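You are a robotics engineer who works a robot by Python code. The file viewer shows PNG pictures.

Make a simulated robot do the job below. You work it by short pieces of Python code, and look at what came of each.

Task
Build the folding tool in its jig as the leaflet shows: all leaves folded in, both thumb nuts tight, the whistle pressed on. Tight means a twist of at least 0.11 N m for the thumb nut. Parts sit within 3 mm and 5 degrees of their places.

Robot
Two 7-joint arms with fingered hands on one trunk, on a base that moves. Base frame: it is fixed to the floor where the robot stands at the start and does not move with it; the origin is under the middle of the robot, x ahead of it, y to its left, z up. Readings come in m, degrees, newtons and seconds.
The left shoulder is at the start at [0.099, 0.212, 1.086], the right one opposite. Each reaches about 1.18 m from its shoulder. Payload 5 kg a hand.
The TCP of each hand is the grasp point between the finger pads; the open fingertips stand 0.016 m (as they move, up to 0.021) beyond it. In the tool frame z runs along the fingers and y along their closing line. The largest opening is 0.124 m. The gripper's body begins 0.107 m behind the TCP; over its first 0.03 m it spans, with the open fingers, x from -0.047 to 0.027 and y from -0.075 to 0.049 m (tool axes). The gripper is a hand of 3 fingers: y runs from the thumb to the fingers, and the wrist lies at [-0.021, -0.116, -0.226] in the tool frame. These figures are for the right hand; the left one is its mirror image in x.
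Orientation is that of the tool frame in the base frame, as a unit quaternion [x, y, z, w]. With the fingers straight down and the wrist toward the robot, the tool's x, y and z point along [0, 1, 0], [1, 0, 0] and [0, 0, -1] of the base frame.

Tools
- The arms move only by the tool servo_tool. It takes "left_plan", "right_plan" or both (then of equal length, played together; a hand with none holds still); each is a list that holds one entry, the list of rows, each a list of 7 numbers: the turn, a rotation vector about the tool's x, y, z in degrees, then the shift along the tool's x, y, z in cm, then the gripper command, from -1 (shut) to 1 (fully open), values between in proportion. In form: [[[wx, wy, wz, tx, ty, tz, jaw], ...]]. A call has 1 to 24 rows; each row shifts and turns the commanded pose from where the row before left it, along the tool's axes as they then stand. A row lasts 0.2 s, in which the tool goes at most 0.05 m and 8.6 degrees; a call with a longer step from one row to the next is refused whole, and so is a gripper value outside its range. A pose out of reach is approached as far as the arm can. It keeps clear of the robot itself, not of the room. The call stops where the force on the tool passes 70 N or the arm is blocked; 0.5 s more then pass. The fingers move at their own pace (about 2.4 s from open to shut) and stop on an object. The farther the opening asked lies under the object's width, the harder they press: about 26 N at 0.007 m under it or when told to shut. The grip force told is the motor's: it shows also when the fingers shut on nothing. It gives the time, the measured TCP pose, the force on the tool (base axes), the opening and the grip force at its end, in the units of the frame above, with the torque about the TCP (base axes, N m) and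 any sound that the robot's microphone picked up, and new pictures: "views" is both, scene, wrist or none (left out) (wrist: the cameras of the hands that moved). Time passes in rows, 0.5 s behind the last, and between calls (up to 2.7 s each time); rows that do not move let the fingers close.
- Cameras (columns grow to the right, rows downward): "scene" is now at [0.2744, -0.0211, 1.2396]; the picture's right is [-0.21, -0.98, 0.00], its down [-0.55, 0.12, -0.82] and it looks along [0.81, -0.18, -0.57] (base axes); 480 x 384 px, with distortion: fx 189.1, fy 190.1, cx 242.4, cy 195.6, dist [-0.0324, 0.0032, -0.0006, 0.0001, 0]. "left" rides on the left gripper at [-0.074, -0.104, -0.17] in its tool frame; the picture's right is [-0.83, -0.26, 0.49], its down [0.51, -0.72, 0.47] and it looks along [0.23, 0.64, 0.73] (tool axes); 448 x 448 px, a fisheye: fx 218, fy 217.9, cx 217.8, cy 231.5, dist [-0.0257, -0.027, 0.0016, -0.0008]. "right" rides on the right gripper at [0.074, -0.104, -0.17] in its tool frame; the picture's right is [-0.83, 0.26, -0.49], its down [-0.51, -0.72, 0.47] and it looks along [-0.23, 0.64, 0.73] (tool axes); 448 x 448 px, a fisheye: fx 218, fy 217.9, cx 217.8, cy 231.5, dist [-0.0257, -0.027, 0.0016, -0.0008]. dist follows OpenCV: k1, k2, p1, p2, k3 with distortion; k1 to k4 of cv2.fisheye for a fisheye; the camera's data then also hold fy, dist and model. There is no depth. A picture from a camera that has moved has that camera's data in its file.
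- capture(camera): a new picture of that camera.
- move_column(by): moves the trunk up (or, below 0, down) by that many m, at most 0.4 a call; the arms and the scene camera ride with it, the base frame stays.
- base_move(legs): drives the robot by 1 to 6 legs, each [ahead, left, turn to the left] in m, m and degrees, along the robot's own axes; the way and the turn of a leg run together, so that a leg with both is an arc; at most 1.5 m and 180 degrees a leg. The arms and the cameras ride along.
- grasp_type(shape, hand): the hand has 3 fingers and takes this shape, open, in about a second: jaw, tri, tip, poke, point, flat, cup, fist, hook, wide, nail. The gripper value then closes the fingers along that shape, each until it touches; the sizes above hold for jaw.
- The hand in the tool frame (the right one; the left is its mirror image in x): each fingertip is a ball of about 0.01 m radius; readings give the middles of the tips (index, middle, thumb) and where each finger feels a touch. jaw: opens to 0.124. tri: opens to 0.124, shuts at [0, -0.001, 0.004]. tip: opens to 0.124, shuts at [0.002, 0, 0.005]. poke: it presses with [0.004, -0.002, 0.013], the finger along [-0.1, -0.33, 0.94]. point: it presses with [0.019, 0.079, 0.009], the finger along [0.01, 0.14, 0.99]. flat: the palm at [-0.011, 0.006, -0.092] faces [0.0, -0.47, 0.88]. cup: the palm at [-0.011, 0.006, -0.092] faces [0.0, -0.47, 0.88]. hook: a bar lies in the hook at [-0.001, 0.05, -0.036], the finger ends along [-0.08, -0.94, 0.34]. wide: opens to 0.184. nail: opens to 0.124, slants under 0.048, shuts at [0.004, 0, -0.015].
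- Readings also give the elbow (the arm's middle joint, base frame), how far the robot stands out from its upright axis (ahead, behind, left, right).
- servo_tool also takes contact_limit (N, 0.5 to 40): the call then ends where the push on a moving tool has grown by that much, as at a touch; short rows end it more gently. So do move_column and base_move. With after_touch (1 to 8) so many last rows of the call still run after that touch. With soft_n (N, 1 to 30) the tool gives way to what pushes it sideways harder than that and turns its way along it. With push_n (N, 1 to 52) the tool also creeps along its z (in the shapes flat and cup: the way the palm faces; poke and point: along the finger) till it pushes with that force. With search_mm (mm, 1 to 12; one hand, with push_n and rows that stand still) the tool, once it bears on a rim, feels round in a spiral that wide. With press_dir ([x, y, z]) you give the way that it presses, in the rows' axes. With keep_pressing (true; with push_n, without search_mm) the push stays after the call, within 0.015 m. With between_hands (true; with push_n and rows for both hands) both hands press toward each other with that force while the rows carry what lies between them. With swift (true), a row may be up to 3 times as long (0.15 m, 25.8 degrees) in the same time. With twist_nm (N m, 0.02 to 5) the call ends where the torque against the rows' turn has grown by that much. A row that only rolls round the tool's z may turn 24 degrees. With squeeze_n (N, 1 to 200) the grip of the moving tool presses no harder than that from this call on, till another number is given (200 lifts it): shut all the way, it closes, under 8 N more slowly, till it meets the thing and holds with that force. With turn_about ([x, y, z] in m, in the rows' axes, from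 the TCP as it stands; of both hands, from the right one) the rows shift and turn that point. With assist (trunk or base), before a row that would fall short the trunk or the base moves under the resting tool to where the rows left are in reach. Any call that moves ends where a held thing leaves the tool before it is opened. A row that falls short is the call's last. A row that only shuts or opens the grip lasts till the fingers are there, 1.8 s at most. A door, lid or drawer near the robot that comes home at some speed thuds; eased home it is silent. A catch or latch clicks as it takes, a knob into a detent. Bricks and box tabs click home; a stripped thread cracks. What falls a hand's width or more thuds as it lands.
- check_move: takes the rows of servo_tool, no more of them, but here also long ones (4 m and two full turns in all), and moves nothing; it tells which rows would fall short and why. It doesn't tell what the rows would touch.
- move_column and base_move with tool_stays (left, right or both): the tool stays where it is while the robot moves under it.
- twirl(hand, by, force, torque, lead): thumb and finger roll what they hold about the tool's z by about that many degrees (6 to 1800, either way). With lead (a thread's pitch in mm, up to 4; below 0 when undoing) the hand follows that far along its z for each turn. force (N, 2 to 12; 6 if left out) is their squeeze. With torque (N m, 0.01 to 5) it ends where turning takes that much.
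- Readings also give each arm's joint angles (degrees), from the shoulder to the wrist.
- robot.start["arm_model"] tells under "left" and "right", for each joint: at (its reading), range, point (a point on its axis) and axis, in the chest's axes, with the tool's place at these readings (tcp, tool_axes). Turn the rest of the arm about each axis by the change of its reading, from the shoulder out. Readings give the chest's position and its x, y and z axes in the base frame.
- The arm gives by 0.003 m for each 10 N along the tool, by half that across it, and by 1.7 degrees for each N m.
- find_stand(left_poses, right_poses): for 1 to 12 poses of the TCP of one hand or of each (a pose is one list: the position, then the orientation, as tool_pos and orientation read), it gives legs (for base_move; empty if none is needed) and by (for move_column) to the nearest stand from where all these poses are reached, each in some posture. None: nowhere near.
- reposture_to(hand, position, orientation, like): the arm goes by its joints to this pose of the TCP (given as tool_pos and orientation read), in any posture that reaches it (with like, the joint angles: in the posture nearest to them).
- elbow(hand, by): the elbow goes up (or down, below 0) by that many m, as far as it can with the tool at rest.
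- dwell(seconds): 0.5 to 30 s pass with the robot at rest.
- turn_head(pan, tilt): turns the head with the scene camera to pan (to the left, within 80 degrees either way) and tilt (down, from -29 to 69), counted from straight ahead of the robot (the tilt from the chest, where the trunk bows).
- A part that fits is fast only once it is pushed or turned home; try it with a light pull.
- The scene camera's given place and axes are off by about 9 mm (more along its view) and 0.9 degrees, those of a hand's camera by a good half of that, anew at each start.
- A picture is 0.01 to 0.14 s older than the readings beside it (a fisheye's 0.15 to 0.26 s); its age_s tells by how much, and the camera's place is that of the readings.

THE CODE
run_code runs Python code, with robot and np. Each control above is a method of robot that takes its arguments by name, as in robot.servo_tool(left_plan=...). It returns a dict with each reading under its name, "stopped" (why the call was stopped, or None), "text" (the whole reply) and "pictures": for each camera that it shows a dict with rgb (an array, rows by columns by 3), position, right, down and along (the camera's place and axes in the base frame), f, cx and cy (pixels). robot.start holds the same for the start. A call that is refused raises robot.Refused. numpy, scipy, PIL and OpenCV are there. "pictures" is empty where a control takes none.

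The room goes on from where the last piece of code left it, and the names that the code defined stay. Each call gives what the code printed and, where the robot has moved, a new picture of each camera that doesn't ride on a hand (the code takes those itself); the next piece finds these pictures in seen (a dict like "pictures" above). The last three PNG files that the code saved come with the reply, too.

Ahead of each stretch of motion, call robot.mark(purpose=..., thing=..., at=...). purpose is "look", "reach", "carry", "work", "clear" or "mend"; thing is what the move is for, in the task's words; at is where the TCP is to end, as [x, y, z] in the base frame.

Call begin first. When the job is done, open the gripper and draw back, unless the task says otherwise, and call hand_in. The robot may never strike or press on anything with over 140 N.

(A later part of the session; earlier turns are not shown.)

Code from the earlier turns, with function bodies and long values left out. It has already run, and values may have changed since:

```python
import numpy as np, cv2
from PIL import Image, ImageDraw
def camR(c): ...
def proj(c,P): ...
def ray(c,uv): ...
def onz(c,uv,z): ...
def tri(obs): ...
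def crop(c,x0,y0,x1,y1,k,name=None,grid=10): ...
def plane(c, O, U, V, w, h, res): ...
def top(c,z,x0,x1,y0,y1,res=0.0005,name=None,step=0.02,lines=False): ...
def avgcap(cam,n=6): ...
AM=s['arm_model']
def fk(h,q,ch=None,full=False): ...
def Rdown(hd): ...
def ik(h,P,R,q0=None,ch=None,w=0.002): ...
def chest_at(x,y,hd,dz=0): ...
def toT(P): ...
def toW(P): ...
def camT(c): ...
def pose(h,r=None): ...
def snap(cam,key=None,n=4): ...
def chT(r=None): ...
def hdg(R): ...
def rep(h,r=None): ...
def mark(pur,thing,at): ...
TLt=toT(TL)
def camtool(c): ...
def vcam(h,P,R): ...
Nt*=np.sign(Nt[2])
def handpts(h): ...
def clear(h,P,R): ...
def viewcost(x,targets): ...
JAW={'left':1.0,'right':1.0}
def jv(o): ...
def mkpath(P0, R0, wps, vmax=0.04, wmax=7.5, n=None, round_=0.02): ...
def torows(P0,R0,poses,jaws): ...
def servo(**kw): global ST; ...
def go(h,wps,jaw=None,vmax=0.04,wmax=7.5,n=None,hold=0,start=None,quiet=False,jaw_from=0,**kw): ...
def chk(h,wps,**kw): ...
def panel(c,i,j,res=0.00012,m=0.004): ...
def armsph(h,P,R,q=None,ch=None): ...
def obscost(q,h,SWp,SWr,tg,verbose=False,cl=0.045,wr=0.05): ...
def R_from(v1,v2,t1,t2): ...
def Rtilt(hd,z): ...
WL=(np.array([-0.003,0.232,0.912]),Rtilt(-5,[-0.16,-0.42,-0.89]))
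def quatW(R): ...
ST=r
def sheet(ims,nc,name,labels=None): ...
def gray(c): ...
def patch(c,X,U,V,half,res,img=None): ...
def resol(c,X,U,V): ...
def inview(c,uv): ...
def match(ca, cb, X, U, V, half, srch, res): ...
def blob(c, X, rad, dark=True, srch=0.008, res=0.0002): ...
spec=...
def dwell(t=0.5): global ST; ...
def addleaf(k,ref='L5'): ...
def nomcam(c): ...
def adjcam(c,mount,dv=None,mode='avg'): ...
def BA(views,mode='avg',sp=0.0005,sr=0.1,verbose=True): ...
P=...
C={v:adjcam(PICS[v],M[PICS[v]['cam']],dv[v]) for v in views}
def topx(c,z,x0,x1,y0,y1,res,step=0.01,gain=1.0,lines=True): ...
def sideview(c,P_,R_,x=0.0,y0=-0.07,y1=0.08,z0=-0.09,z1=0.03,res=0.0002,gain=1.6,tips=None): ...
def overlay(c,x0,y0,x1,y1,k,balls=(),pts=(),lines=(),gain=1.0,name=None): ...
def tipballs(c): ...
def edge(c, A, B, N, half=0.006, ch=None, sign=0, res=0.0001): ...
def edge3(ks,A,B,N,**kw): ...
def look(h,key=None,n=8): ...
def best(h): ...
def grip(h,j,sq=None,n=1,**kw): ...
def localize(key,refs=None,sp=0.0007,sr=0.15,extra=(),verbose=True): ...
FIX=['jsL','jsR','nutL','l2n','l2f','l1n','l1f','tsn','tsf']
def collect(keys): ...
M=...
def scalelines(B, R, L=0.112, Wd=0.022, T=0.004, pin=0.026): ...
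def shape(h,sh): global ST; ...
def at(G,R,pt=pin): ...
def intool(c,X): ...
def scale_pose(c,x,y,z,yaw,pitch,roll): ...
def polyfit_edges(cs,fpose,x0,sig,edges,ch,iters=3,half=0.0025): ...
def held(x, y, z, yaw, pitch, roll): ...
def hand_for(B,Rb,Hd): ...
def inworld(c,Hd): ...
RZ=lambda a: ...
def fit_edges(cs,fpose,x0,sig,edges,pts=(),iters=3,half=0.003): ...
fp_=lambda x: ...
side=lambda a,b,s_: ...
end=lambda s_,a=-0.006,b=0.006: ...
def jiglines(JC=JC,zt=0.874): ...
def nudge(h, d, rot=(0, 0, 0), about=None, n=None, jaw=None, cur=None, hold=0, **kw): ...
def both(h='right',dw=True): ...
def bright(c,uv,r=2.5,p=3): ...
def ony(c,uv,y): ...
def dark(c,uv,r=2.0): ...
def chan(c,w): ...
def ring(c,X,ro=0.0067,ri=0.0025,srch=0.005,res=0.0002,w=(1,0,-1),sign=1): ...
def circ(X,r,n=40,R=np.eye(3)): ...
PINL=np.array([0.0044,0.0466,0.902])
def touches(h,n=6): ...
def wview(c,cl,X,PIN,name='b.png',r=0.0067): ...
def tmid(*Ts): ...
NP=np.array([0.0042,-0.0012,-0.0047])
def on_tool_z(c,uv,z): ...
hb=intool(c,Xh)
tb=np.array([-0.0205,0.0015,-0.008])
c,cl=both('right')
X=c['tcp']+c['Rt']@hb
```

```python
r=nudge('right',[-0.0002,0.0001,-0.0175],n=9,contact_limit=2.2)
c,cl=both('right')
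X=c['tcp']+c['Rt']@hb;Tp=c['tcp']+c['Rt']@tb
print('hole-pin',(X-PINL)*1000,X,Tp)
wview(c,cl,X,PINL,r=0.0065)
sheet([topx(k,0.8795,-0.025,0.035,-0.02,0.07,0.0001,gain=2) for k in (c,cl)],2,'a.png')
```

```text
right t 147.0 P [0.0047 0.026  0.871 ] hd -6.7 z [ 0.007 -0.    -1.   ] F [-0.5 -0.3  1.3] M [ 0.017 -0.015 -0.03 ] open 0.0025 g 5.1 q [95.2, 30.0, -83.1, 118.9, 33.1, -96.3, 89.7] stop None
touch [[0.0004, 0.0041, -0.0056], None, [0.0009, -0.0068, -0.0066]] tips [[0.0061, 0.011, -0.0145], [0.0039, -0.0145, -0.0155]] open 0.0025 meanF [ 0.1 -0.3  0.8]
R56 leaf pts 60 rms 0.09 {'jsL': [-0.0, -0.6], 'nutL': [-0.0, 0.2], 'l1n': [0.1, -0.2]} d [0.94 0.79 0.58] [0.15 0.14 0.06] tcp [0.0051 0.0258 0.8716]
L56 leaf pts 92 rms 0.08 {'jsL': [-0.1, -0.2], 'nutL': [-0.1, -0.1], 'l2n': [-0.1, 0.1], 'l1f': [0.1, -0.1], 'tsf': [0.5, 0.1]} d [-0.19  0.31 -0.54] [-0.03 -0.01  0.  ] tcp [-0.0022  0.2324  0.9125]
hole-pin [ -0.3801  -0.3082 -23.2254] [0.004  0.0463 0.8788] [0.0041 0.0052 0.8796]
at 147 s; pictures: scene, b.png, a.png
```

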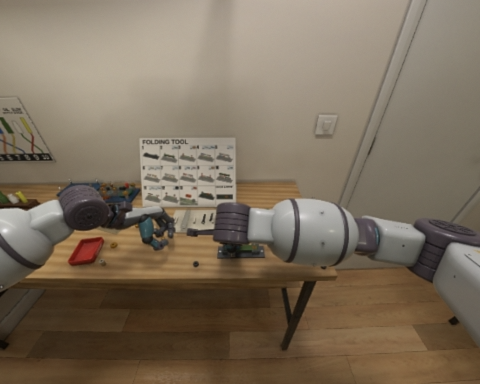

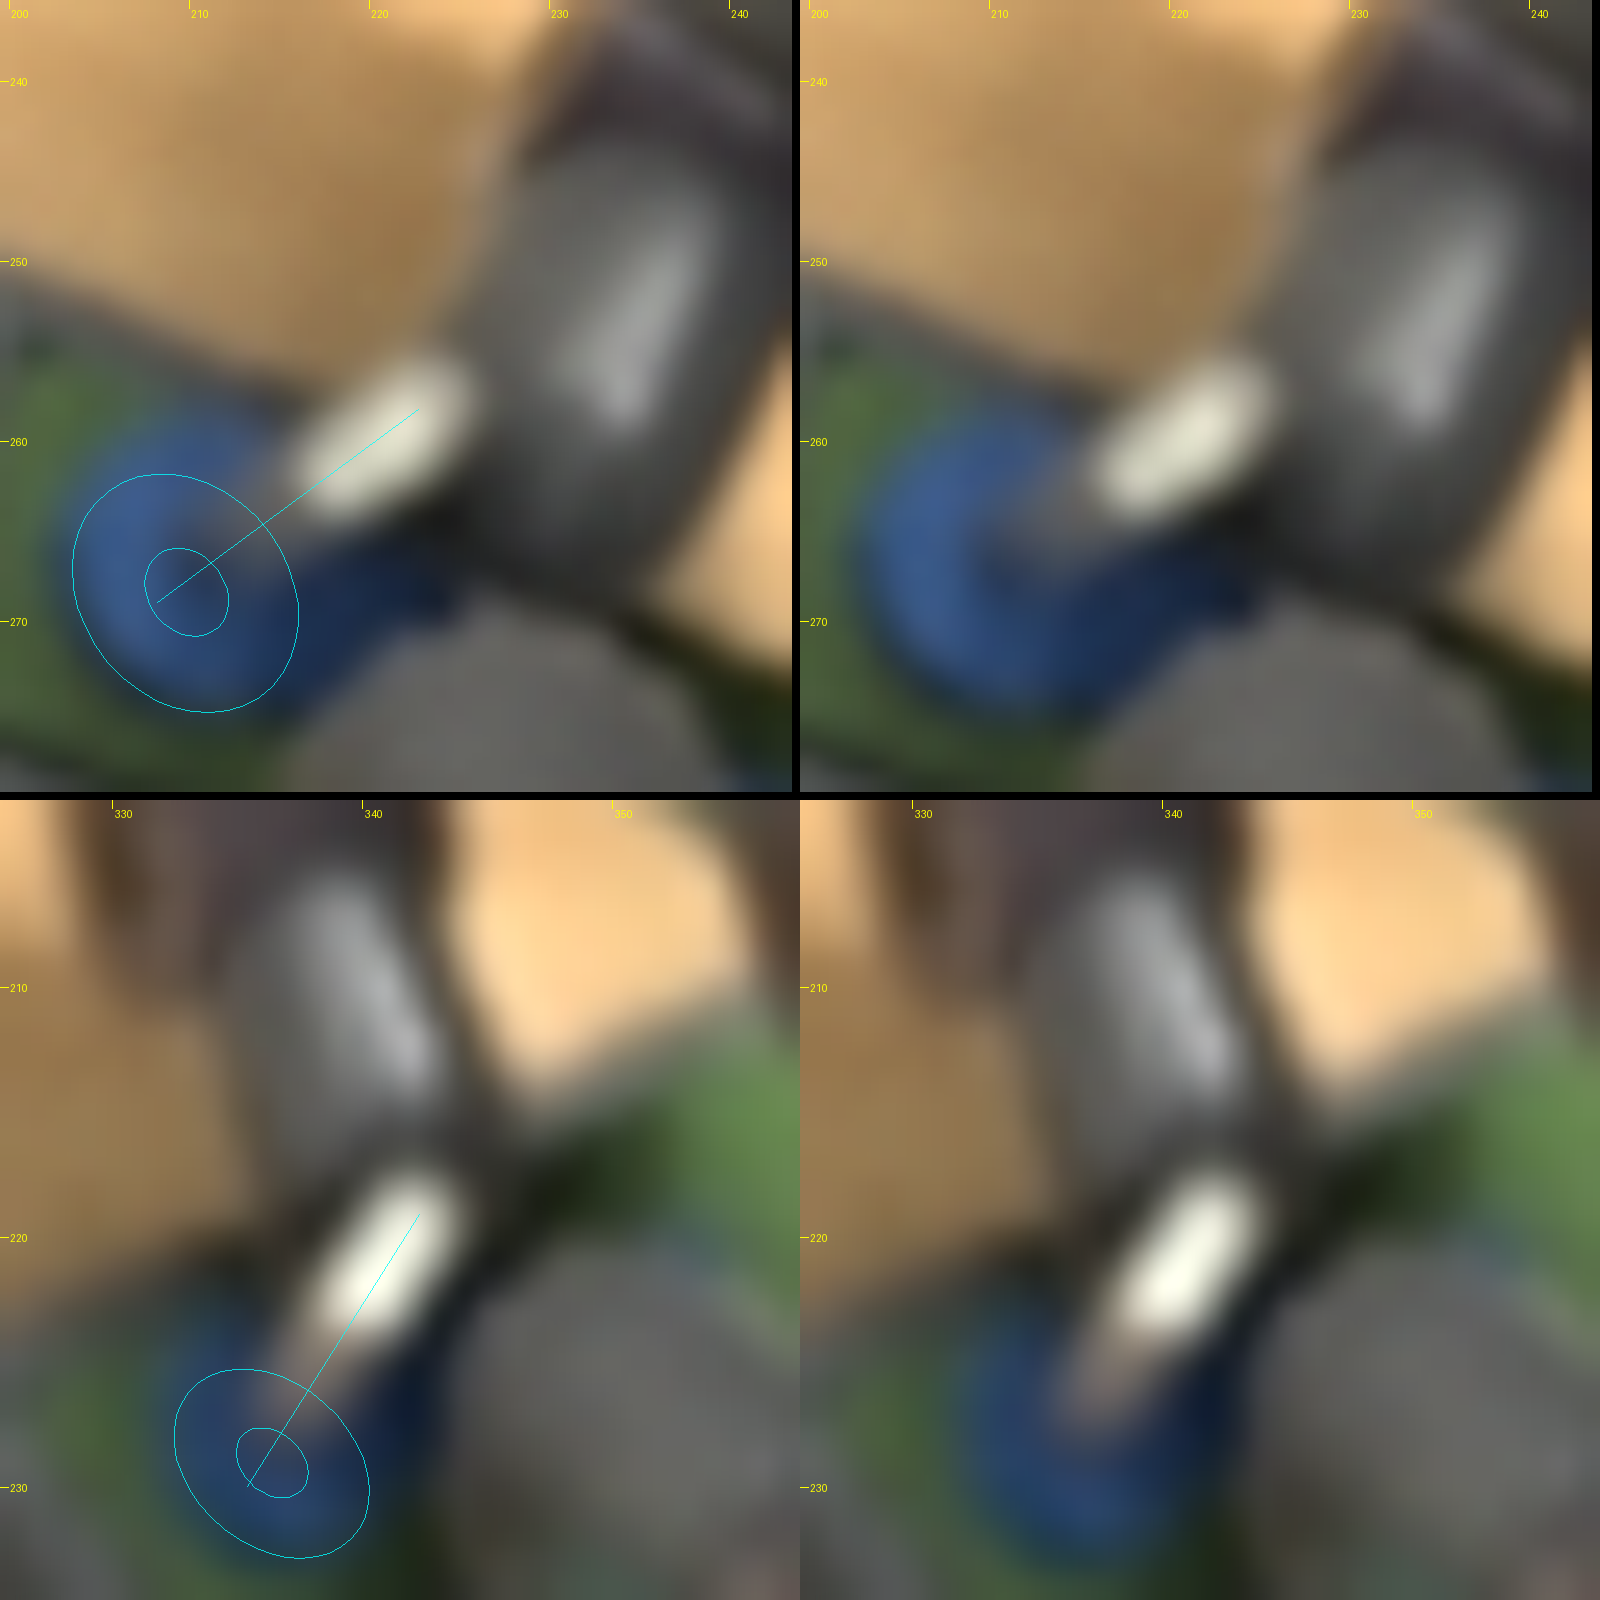

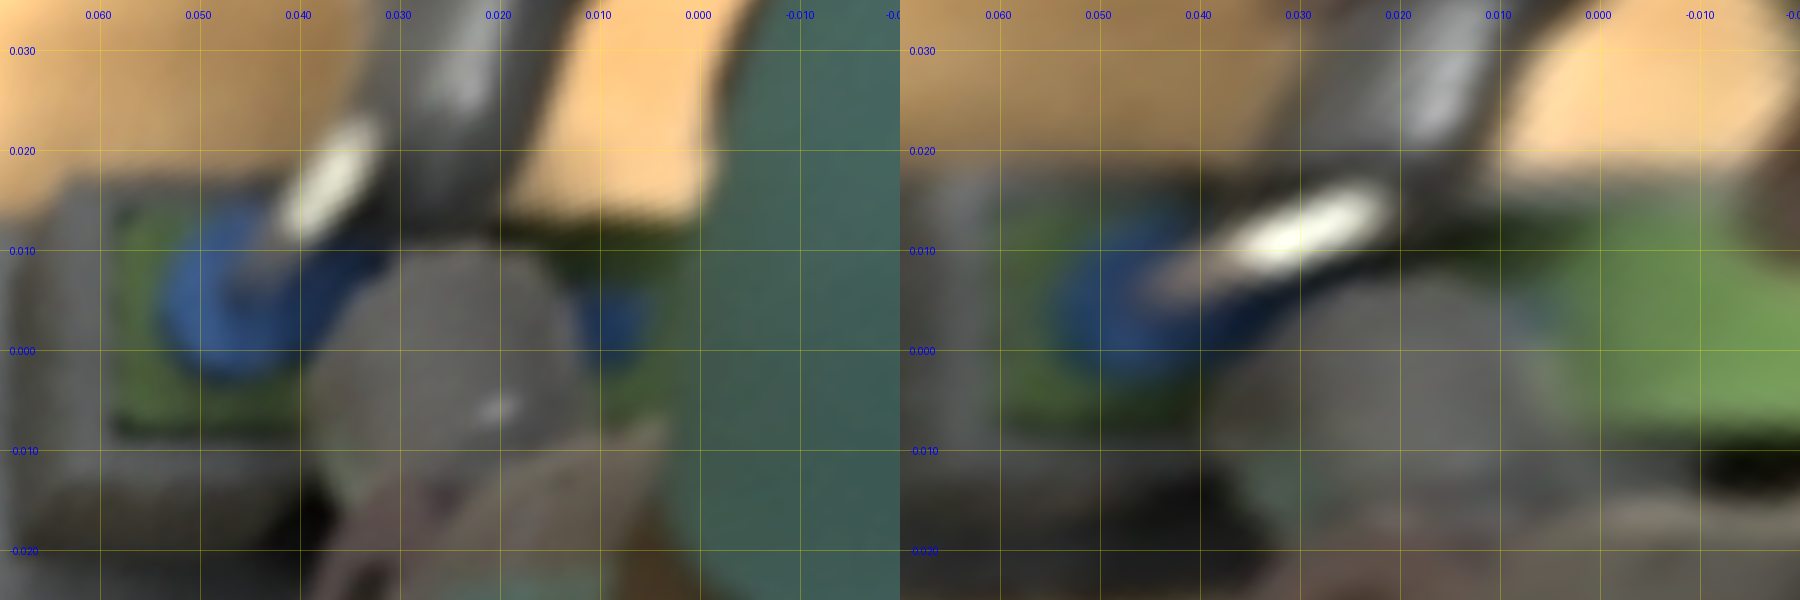

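```python
mark('clear','blue leaf',c['tcp'])
grip('right',jv(0.013))
c,cl=both('right')
sheet([topx(k,0.8795,-0.025,0.035,-0.02,0.07,0.0001,gain=2) for k in (c,cl)],2,'a.png')
```

```text
right t 148.7 P [0.0048 0.0261 0.8708] hd -6.7 z [ 0.006 -0.002 -1.   ] F [-0.2 -1.3 -0.1] M [-0.022  0.002 -0.01 ] open 0.0124 g 0.0 q [95.2, 30.0, -83.1, 118.9, 33.1, -96.3, 89.7] stop None
   tips [[0.0049, 0.0174, -0.0134], [-0.012, -0.0032, -0.0581], [0.0023, -0.0176, -0.016]] []
touch None tips [[0.0049, 0.0174, -0.0134], [0.0023, -0.0176, -0.016]] open 0.0126 meanF [-0.3 -0.1 -0. ]
R57 leaf pts 60 rms 0.09 {'jsL': [-0.0, -0.6], 'nutL': [-0.0, 0.2], 'l1n': [-0.0, -0.2]} d [0.91 0.78 0.66] [0.18 0.12 0.06] tcp [0.0051 0.0258 0.8715]
L57 leaf pts 92 rms 0.08 {'jsL': [-0.2, -0.1], 'nutL': [-0.1, -0.1], 'l1f': [0.0, -0.0], 'tsf': [0.5, 0.1]} d [-0.22  0.35 -0.51] [-0.03 -0.01 -0.01] tcp [-0.0022  0.2325  0.9126]
at 149 s; pictures: scene, a.png
```

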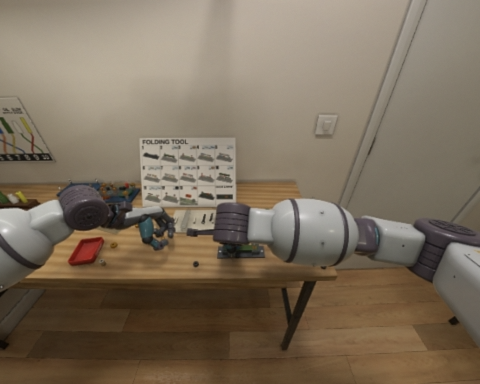

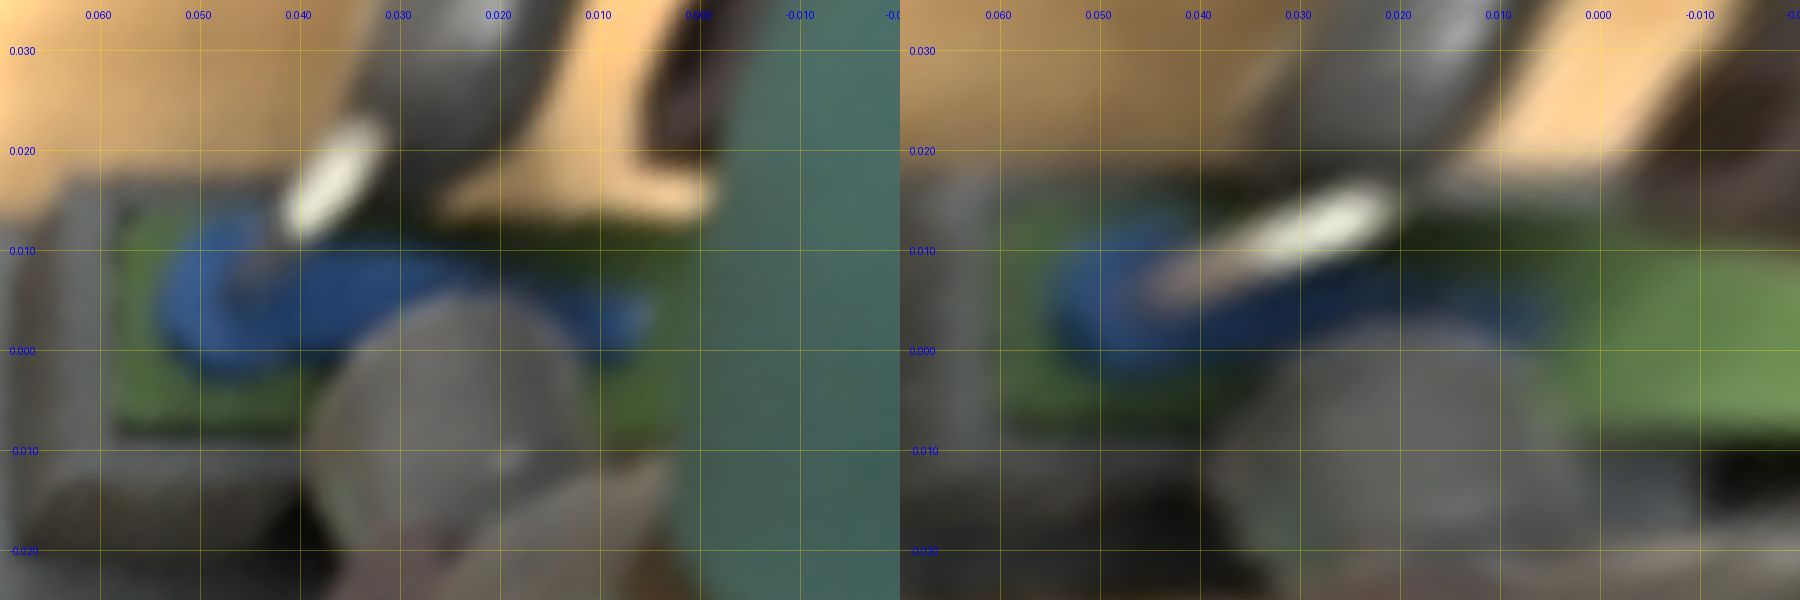

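```python
print(list(C.keys()))
print(ST['left_joint angles'],ST['right_joint angles'],toT(ST['left_elbow']),toT(ST['right_elbow']))
print(AM['left']['range'])
print(ST['text'])
```

```text
['L0', 'L1', 'L2', 'L3', 'L4', 'L5', 'L6', 'L8', 'R0', 'R1', 'R2', 'R3', 'R4', 'R5', 'R6', 'L9', 'R7', 'R8', 'L10', 'R9', 'L11', 'R10', 'L12', 'R11', 'L13', 'R12', 'L14', 'R13', 'L15', 'Rn40', 'Ln40', 'Rn20', 'Ln20', 'R14', 'L16', 'R15', 'L17', 'R16', 'L18', 'R17', 'L19', 'R18', 'L20', 'R19', 'L21', 'R31', 'L31', 'R32', 'L32', 'R33', 'L33', 'R34', 'L34', 'R35', 'L35', 'R36', 'L36', 'R37', 'L37', 'R38', 'L38', 'R39', 'L39', 'R40', 'L40', 'R41', 'L41', 'R42', 'L42', 'R43', 'L43', 'R44', 'L44', 'R45', 'L45', 'R46', 'L46', 'R47', 'L47', 'R48', 'L48', 'R49', 'L49', 'R50', 'L50', 'R51', 'L51', 'R52', 'L52', 'R53', 'L53', 'R54', 'L54', 'R55', 'L55', 'R56', 'L56', 'R57', 'L57']
[67.8, 67.1, -45.7, 119.6, 70.6, -57.7, 48.7] [95.2, 30.0, -83.1, 118.9, 33.1, -96.3, 89.7] [-0.4187  0.6452  1.0879] [-0.1715 -0.419   1.0683]
[[-66.0, 170.0], [-23.0, 147.0], [-147.0, 147.0], [2.0, 144.0], [-164.0, 164.0], [-115.0, 115.0], [-172.0, 172.0]]
t: 149.2
left_tool_pos: [0.7132, 0.2371, 0.9132]
left_orientation: [0.827, 0.512, -0.222, 0.062]
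left_contact_force: [0.4, 0.3, 0.2]
left_mean force: [-0.07, 0.01, -0.06]
left_ft_torque: [-0.01, 0.03, 0.03]
left_opening: 0.015
left_gripper_force: 0.1
left_shape: nail
left_fingertips: [[-0.0056, 0.0174, -0.0149], [0.0131, -0.0043, -0.0569], [-0.0025, -0.0184, -0.0162]]
left_joint angles: [67.8, 67.1, -45.7, 119.6, 70.6, -57.7, 48.7]
left_elbow: [0.4769, 0.7738, 1.0879]
right_tool_pos: [0.644, 0.0425, 0.8708]
right_orientation: [0.858, 0.513, 0.001, 0.003]
right_contact_force: [-0.5, 0.3, -0.9]
right_mean force: [-0.34, 0.03, -0.01]
right_ft_torque: [0.01, 0.02, -0.01]
right_opening: 0.0126
right_gripper_force: 0.2
right_shape: nail
right_fingertips: [[0.0049, 0.0174, -0.0134], [-0.0113, -0.0037, -0.057], [0.0023, -0.0176, -0.016]]
right_joint angles: [95.2, 30.0, -83.1, 118.9, 33.1, -96.3, 89.7]
right_elbow: [0.3169, -0.307, 1.0683]
trunk travel left (down, up): [-0.425, 0.138]
robot x, y, heading: [0.0301, 0.2585, -21.5]
stands out: [0.723, 0.262, 0.735, 0.497]
chest position: [0.0815, 0.2382, 1.2401]
chest axes: [[0.8223, -0.3251, -0.4671], [0.3677, 0.93, 0.0], [0.4344, -0.1718, 0.8842]]
head pan, tilt: [-0.1, 36.0]
at 149 s; pictures: none, as the robot has not moved
```

```python
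def bestviews(X,n=4,hand=None):
    o=[]
    for k,c_ in C.items():
        if k[1]=='n': continue
        u=proj(c_,X)
        if not inview(c_,u+np.array([[-9,-9],[9,9],[9,-9],[-9,9]])): continue
        o.append((float(np.mean(resol(c_,X,[1,0,0],[0,1,0]))),k))
    return sorted(o)[:n]
X=np.array([0.165,-0.074,0.865]);bv=bestviews(X,40);print(bv)
sheet([topx(C[k],0.865,0.13,0.20,-0.095,-0.053,0.00015,gain=1.5) for _,k in bv[:18]],6,'a.png',[k for _,k in bv[:18]])
NPh={'right':NP,'left':NP*[-1,1,1]}
Pg,Rg=at([0.1645,-0.074,0.89],Rdown(-90),NPh['left'])
chk('left',[(pose('left')[0]+[0.03,-0.05,0.03],Rtilt(-25,[-0.1,-0.3,-0.95])),(Pg+[0,0,0.03],Rg),(Pg-[0,0,0.028],Rg)]);
print(ik('left',Pg,Rg,q0=ST['left_joint angles'],ch=chT()),clear('left',Pg-[0,0,0.028],Rg))
WR=(np.array([-0.002,-0.230,0.9125]),Rtilt(6.5,[-0.16,0.42,-0.89]))
chk('right',[(c['tcp']+[0,0,0.04],c['Rt']),WR]);print(ik('right',*WR,q0=ST['right_joint angles'],ch=chT()))
print(WL)
```

```text
[(1.0360934018420989, 'R8'), (1.0389231389477562, 'R7'), (1.0751700485997104, 'R6'), (1.097474994232564, 'R9'), (1.1589446289422396, 'R16'), (1.1804083475629048, 'R15'), (1.191897697932958, 'R5'), (1.195108361699028, 'R4'), (1.217566908495076, 'R17'), (1.2176128424172008, 'R18'), (1.4691604906702969, 'R3'), (1.5272596156686458, 'R10'), (1.531713157735941, 'R12'), (1.5397254254129455, 'R11'), (1.8228862280802032, 'R35'), (1.9138296850296002, 'R42'), (1.9435405236373013, 'R2'), (1.9955979783162983, 'R13'), (2.155634990061027, 'R45'), (2.167060494354262, 'R14'), (2.1674153055285883, 'R46'), (2.2905509372718793, 'R19'), (2.300557340894291, 'L5'), (2.300984597298654, 'R31'), (2.3011391116611475, 'R32'), (2.3019328301579653, 'R33'), (2.3106130749483325, 'R34'), (2.347351380791997, 'R43'), (2.3665687967940325, 'R44'), (2.4540158188087924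, 'R51'), (2.460635112804014, 'R53'), (2.460677660055933, 'R52'), (2.467867176821703, 'R54'), (2.4814464891301986, 'R36'), (2.482563932802942, 'R55'), (2.526081080661213, 'R37'), (2.5398963012620133, 'R38'), (2.540242442306336, 'R39'), (2.543482306311778, 'R40'), (2.548544549455801, 'R56')]
16 every row is in reach
left fingertips at the last pose, as now bent (base frame): [[0.747, -0.126, 0.872], [0.773, -0.112, 0.914], [0.763, -0.094, 0.873]]
(array([ 98.0278,  19.6537, -70.7364,  71.0294,  94.3932, -68.2526, -46.6513]), np.float64(3.3366927984146437e-07), np.float64(42.65374902285818)) -0.06170000000000007
12 every row is in reach
right fingertips at the last pose, as now bent (base frame): [[0.561, -0.199, 0.926], [0.537, -0.228, 0.959], [0.527, -0.194, 0.931]]
(array([ 77.2128,  69.8534, -57.443 , 119.0541,  73.2437, -52.2156,  48.1078]), np.float64(3.9689699781917697e-07), np.float64(24.945923165181))
(array([-0.003,  0.232,  0.912]), array([[ 0.0504,  0.9858, -0.1605],
       [ 0.8997, -0.1146, -0.4212],
       [-0.4336, -0.1231, -0.8926]]))
at 149 s; pictures: scene, a.png
```

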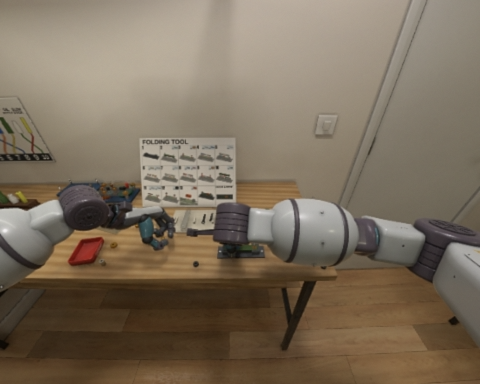

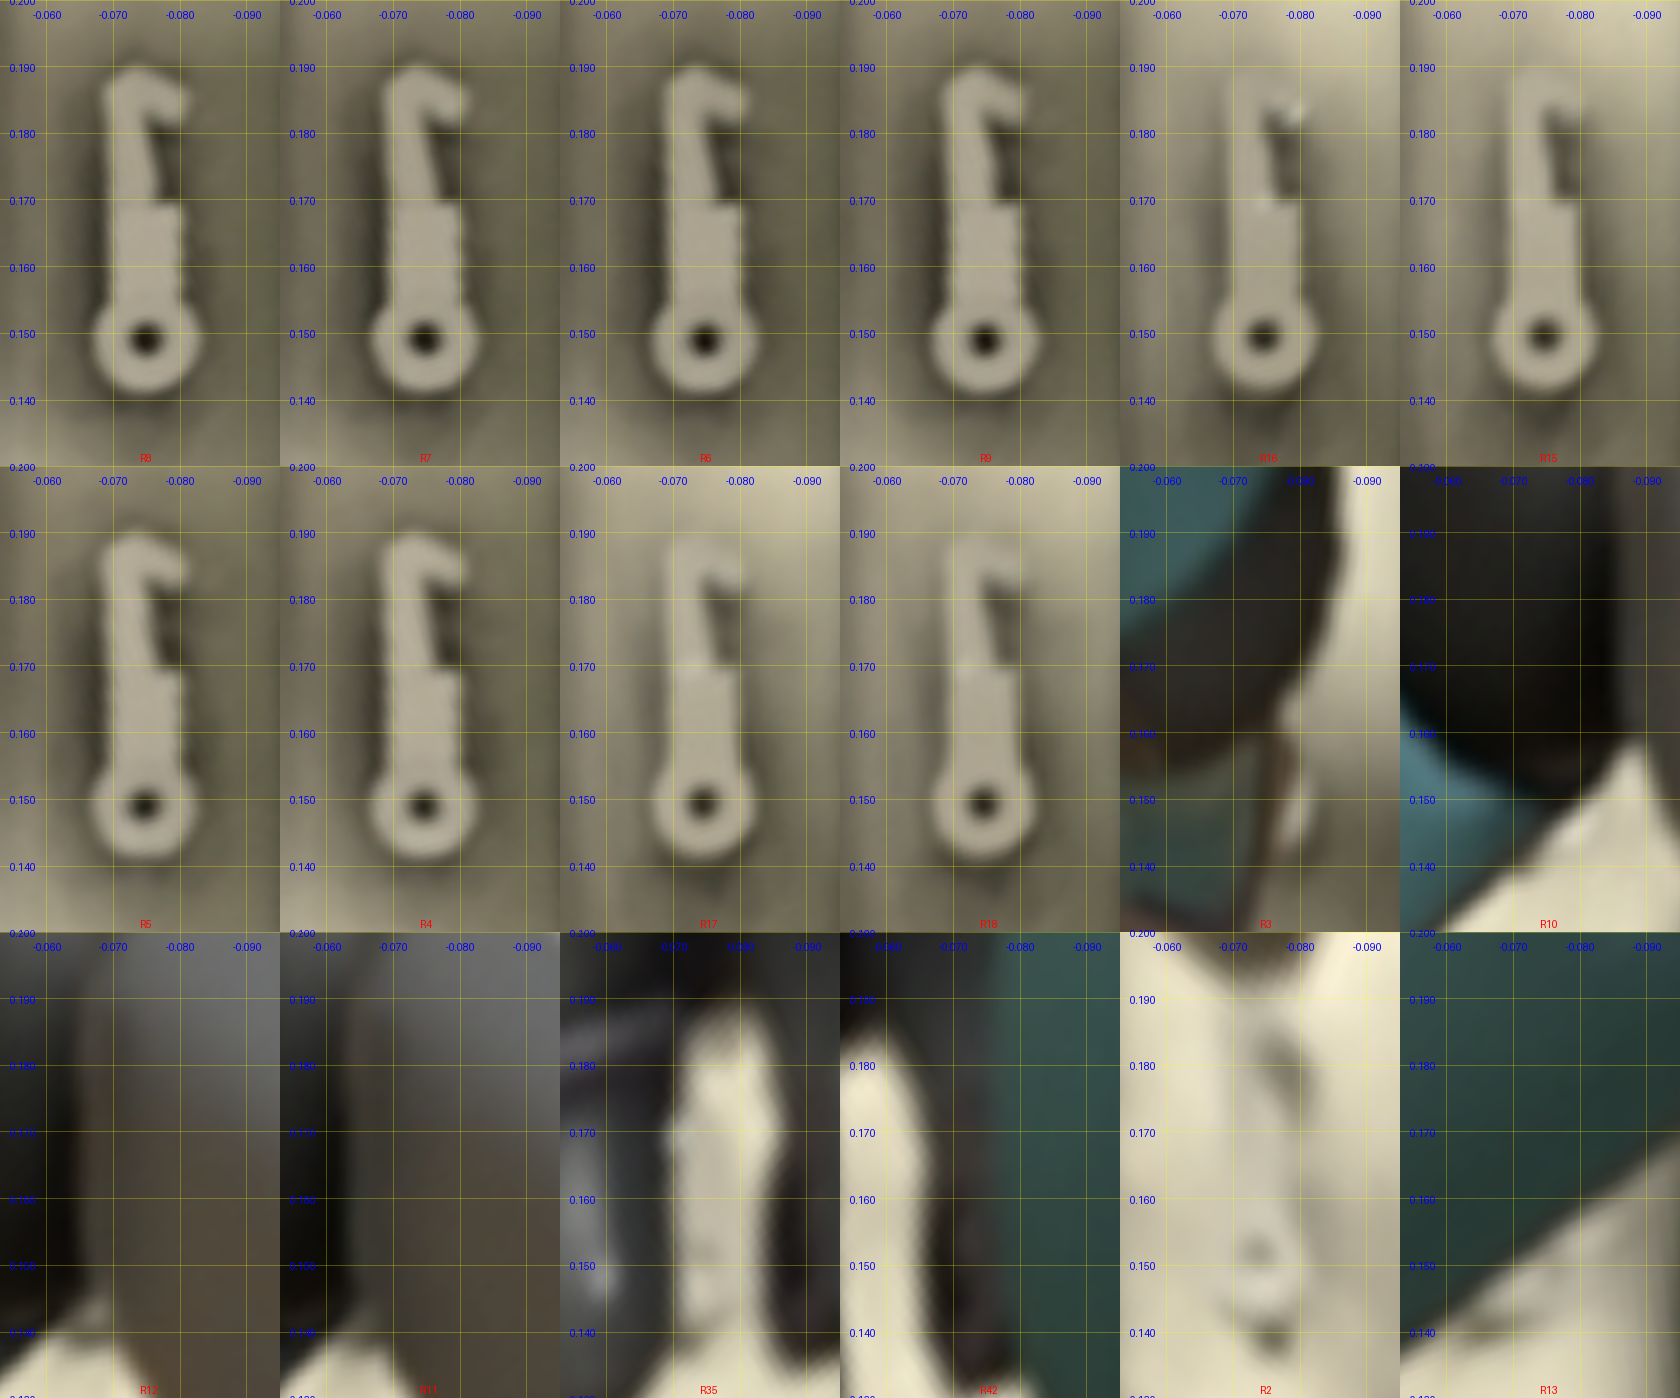

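```python
def plan2(spec,pad=True):
    # spec[h]=dict(wps,start,delay,jaw,jaw_from,vmax,wmax,n)
    out={}
    for h,s in spec.items():
        P0,R0=s.get('start') or pose(h)
        ps=[(P0,R0)]*s.get('delay',0)+mkpath(P0,R0,s['wps'],s.get('vmax',0.04),s.get('wmax',7.5),s.get('n'))
        out[h]=[P0,R0,ps]
    N=max(len(v[2]) for v in out.values())
    for h,v in out.items():
        v[2]=v[2]+[v[2][-1]]*(N-len(v[2]));s=spec[h]
        v.append([JAW[h] if (i<s.get('jaw_from',0) or s.get('jaw') is None) else s['jaw'] for i in range(N)])
    return out
def clr2(pl):
    ch=chT();q={h:np.array(ST[h+'_joint angles']) for h in('left','right')};N=len(next(iter(pl.values()))[2]);o=[]
    for i in range(N):
        S={}
        for h in q:
            P_,R_=pl[h][2][i] if h in pl else pose(h)
            q[h]=ik(h,P_,R_,q0=q[h],ch=ch)[0];S[h]=armsph(h,P_,R_,q[h],ch)
        d=(np.linalg.norm(S['left'][0][:,None]-S['right'][0][None],axis=2)-S['left'][1][:,None]-S['right'][1][None]).min()
        lf=[min([9]+[(X-TLt)@Nt-b for X,b in zip(*S[h]) if X[1]>0.025-b]) for h in q]
        o.append([d]+lf)
    o=np.array(o);print('rows',N,'arm-arm',o[:,0].min().round(3),'at',o[:,0].argmin(),'leaflet L/R',o[:,1:].min(0).round(3),'end q',{h:q[h].round().tolist() for h in q})
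def rows2(pl): return {h+'_plan':torows(v[0],v[1],v[2],v[3]) for h,v in pl.items()}
def chk2(pl):
    clr2(pl);rr=rows2(pl);print(robot.check_move(**{k:[v[:24]] for k,v in rr.items()})['text'].split('\n')[0])
def run2(pl,**kw):
    rr=rows2(pl);N=len(next(iter(rr.values())))
    for i in range(0,N,24):
        r=servo(**{k:[v[i:i+24]] for k,v in rr.items()},**kw)
        if r['stopped']: break
    for h,v in pl.items():
        JAW[h]=v[3][-1];rep(h);print('   err mm',((pose(h)[0]-v[2][-1][0])*1000).round(1))
    return r
NG={'right':np.array([0.0042,-0.002,-0.0047]),'left':np.array([-0.0042,-0.002,-0.0047])}
Rop=Rtilt(-90,[0,-0.052,-1]);Gop=np.array([0.1625,-0.0745,0.8622])
Pg,_=at(Gop,Rop,NG['left'])
pl=plan2({'right':dict(start=(c['tcp'],c['Rt']),wps=[(c['tcp']+[0,-0.001,0.022],c['Rt']),(c['tcp']+[0,-0.02,0.05],c['Rt']),(np.array([0,-0.13,0.935]),Rtilt(0,[-0.08,0.2,-0.95])),WR],vmax=0.03),
          'left':dict(start=(cl['tcp'],cl['Rt']),delay=4,wps=[(np.array([0.07,0.14,0.95]),Rtilt(-35,[-0.08,-0.25,-0.95])),(Pg+[-0.01,0.03,0.06],Rtilt(-80,[0,-0.07,-1])),(Pg+[0,0,0.016],Rop)],jaw=jv(0.015))})
chk2(pl)
```

```text
rows 18 arm-arm 0.076 at 1 leaflet L/R [0.098 0.178] end q {'left': [95.0, 20.0, -68.0, 71.0, 94.0, -67.0, -49.0], 'right': [77.0, 70.0, -57.0, 119.0, 73.0, -52.0, 48.0]}
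every row is in reach
at 149 s; pictures: scene
```

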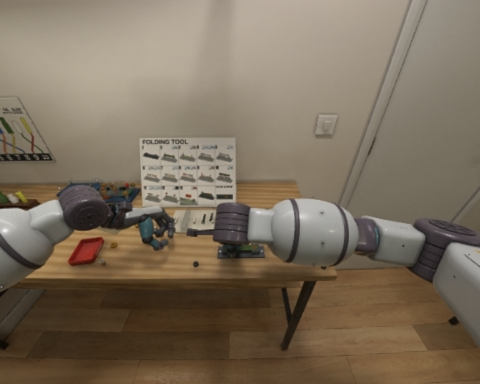

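```python
mark('reach','bottle opener leaf',Pg)
run2(pl)
c,cr=both('left')
print('pinch - goal',(c['tcp']+c['Rt']@NG['left']-Gop)*1000)
sheet([Image.fromarray(c['rgb']).resize((896,896),Image.BICUBIC),Image.fromarray(cr['rgb']).resize((896,896),Image.BICUBIC)],2,'a.png')
sheet([topx(k,0.879,-0.025,0.035,-0.07,0.07,0.0001,gain=2) for k in (c,cr)],1,'b.png')
```

```text
right t 153.2 P [-0.0029 -0.2295  0.9111] hd 7.8 z [-0.159  0.419 -0.894] F [ 0.4 -0.2 -0.1] M [0.006 0.013 0.01 ] open 0.0126 g 0.0 q [87.3, 71.3, -69.2, 119.2, 73.8, -48.9, 50.2] stop None
   err mm [-0.9  0.5 -1.4]
left t 153.2 P [ 0.1659 -0.0744  0.8747] hd -90.1 z [-0.006 -0.054 -0.999] F [-0.3  0.2 -0.4] M [ 0.019  0.007 -0.05 ] open 0.015 g 0.1 q [90.9, 18.0, -59.5, 71.1, 88.0, -72.7, -48.6] stop None
   err mm [-0.8  2.4  1.1]
touch None tips [[-0.0056, 0.0174, -0.0149], [-0.0025, -0.0184, -0.0162]] open 0.015 meanF [0.1 0.  0. ]
L58 leaf pts 0 rms None {'jsR': [0.3, 0.5], 'l2n': [-0.0, -0.5], 'tsn': [-0.4, 0.1]} d [ 1.75 -0.23 -0.14] [ 0.03 -0.34 -0.29] tcp [ 0.1678 -0.0758  0.8743]
R58 leaf pts 6 rms 0.14 {'jsR': [-0.1, -0.1], 'l2n': [0.1, -0.1]} d [0.5  0.89 0.46] [-0.02 -0.01  0.01] tcp [-0.0021 -0.2288  0.9113]
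pinch - goal [ 1.077   0.9841 16.6786]
at 154 s; pictures: scene, a.png, b.png
```

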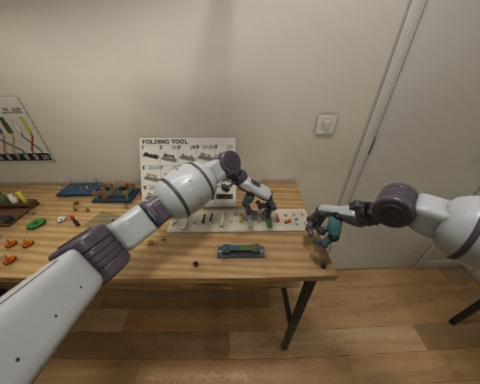

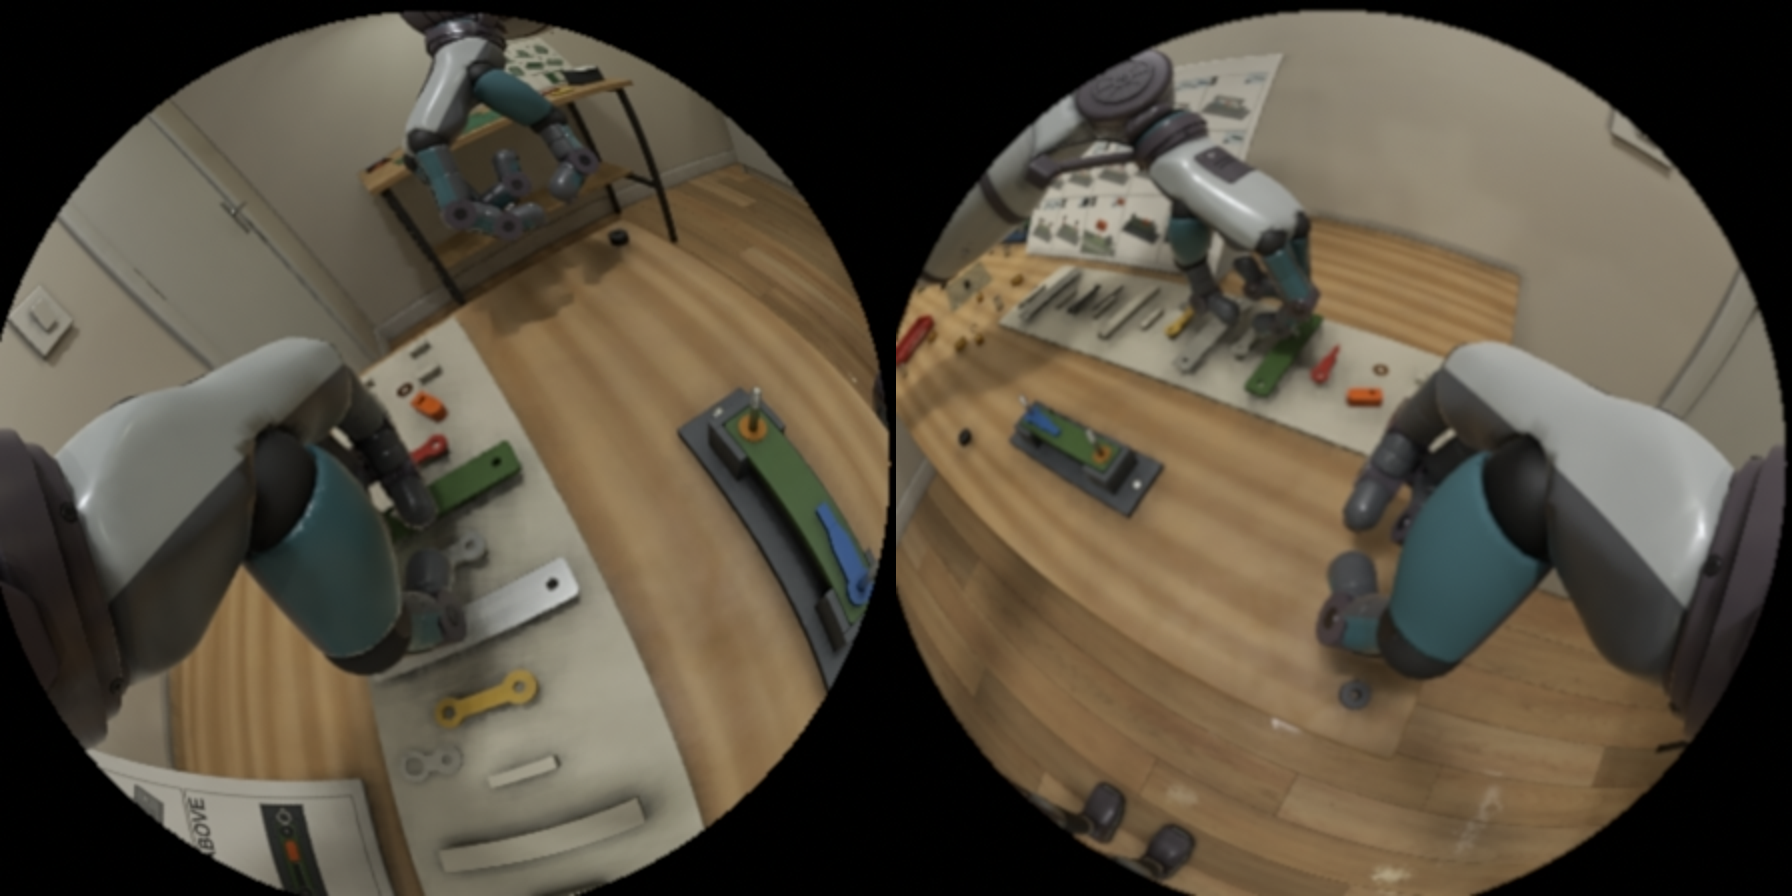

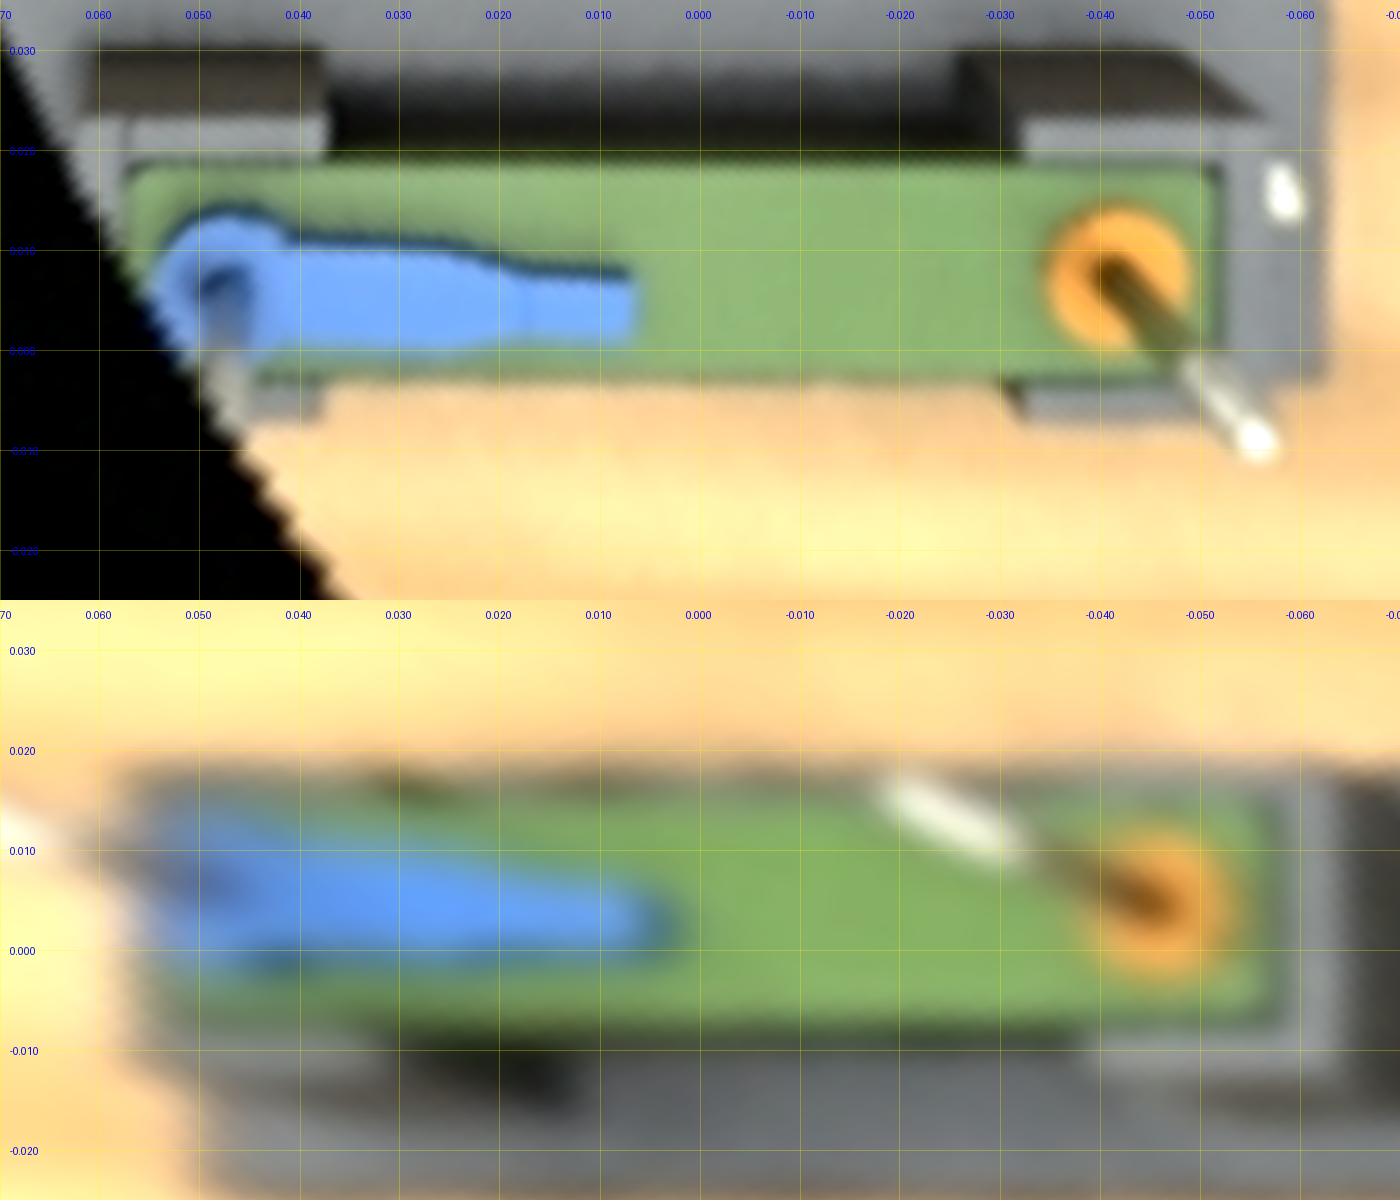

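```python
print(spec, {k:P[k] for k in FIX}); print(M)
# more landmarks: holes of the parts that still lie on their ribs
def landmark(nm,X,rad,dark=True,keys=None,n=14,thr=0.85):
    ob=[]
    for _,k in bestviews(np.array(X),60):
        if keys and k not in keys: continue
        b=blob(C[k],np.array(X),rad,dark,srch=0.003)
        if b and b[1]>thr: ob.append((C[k],b[0],k))
        if len(ob)>=n: break
    Xn,res=tri([o[:2] for o in ob]);print(nm,Xn,{o[2]:r.tolist() for o,r in zip(ob,res)});return Xn
ks=[k for k in C if k!='L58' and k!='R58']
for nm,X in dict(opH=(0.149,-0.0745,0.8655),redH=(0.149,-0.149,0.8655),yelH=(0.148,0.001,0.8655)).items():
    try: landmark(nm,X,0.0024,keys=ks,thr=0.7,n=30)
    except Exception as e: print(nm,e)
cR=C['R57']
sheet([overlay(c,170,220,260,320,8,balls=tipballs(c),pts=[c['tcp']+c['Rt']@NG['left'],np.array([0.149,-0.0745,0.8655])],lines=[circ([0.149,-0.0745,0.8655],0.008)],gain=1.6),overlay(cR,176,220,266,320,8,balls=tipballs(cR),pts=[cR['tcp']+cR['Rt']@NG['right']],gain=1.6).transpose(Image.FLIP_LEFT_RIGHT),
 overlay(cr,135,125,225,200,8,balls=tipballs(c),pts=[c['tcp']+c['Rt']@NG['left']],lines=[circ([0.149,-0.0745,0.8655],0.008)],gain=1.6),topx(c,0.8655,0.11,0.19,-0.12,0.02,0.0002,gain=1.6)],2,'a.png')
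```

```text
{'l1n': (0.0023, 1), 'l1f': (0.0023, 1), 'l2n': (0.0023, 1), 'l2f': (0.0023, 1), 'tsn': (0.0023, 1), 'jsL': (0.003, 0), 'jsR': (0.003, 0), 'nutL': (0.0025, 1), 'tsf': (0.0023, 1), 'nutR': (0.0025, 1)} {'jsL': array([0.0045, 0.0734, 0.8574]), 'jsR': array([ 0.0047, -0.0708,  0.8565]), 'nutL': array([-0.0439,  0.1464,  0.8617]), 'l2n': array([ 0.1196, -0.0369,  0.8648]), 'l2f': array([ 0.2099, -0.0369,  0.8639]), 'l1n': array([0.1191, 0.2252, 0.8657]), 'l1f': array([0.2092, 0.2257, 0.8651]), 'tsn': array([ 0.1201, -0.1118,  0.867 ]), 'tsf': array([ 0.2088, -0.1114,  0.8682])}
{'left': array([-0.0013,  0.0002, -0.0011,  0.007 ,  0.0007, -0.0078]), 'right': array([-0.0038, -0.0019, -0.0014, -0.0032,  0.0093,  0.0015])}
opH [ 0.1488 -0.0744  0.8666] {'R8': [0.3, -0.1], 'R7': [0.2, 0.1], 'R6': [0.3, 0.1], 'R9': [0.4, 0.1], 'R16': [0.4, 0.1], 'R15': [0.2, -0.0], 'R17': [0.3, 0.2], 'R18': [0.3, 0.1], 'R5': [0.1, 0.0], 'R4': [0.2, 0.1], 'R2': [-0.7, 0.7], 'L5': [-0.5, 0.2], 'R44': [0.3, -0.0], 'R36': [0.2, -0.4], 'R37': [0.2, -0.1], 'R38': [0.1, -0.3], 'R1': [0.1, 0.6], 'L6': [0.4, 0.2], 'L56': [-0.1, -0.1]}
redH [ 0.1496 -0.1493  0.8677] {'R3': [-0.4, 0.1], 'R44': [0.4, -0.0]}
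yelH [0.1488 0.0008 0.8669] {'R8': [0.1, -0.6], 'R7': [0.1, -0.4], 'R6': [0.3, -0.3], 'R9': [0.4, -0.7], 'R5': [0.1, -0.6], 'R4': [0.2, 0.1], 'R17': [0.7, 0.2], 'R18': [0.6, 0.2], 'R47': [0.6, 0.1], 'R3': [0.1, 0.5], 'R42': [0.0, 0.4], 'L5': [-0.5, 0.6], 'R45': [-0.1, 0.2], 'R46': [-0.0, -0.0], 'R32': [0.3, 0.3], 'R31': [0.2, 0.3], 'R34': [0.4, 0.2], 'R19': [0.6, 0.4], 'R53': [-0.4, -0.2], 'R52': [-0.4, -0.2], 'R55': [-0.3, -0.5], 'R54': [0.3, 0.3], 'R56': [0.2, 0.1], 'R57': [-0.0, -0.1], 'L6': [-0.1, 0.1], 'L18': [0.1, 0.2], 'L17': [0.1, -0.0], 'L47': [0.0, -0.0], 'L9': [0.4, 0.1], 'L34': [0.1, -0.0]}
at 154 s; pictures: a.png
```

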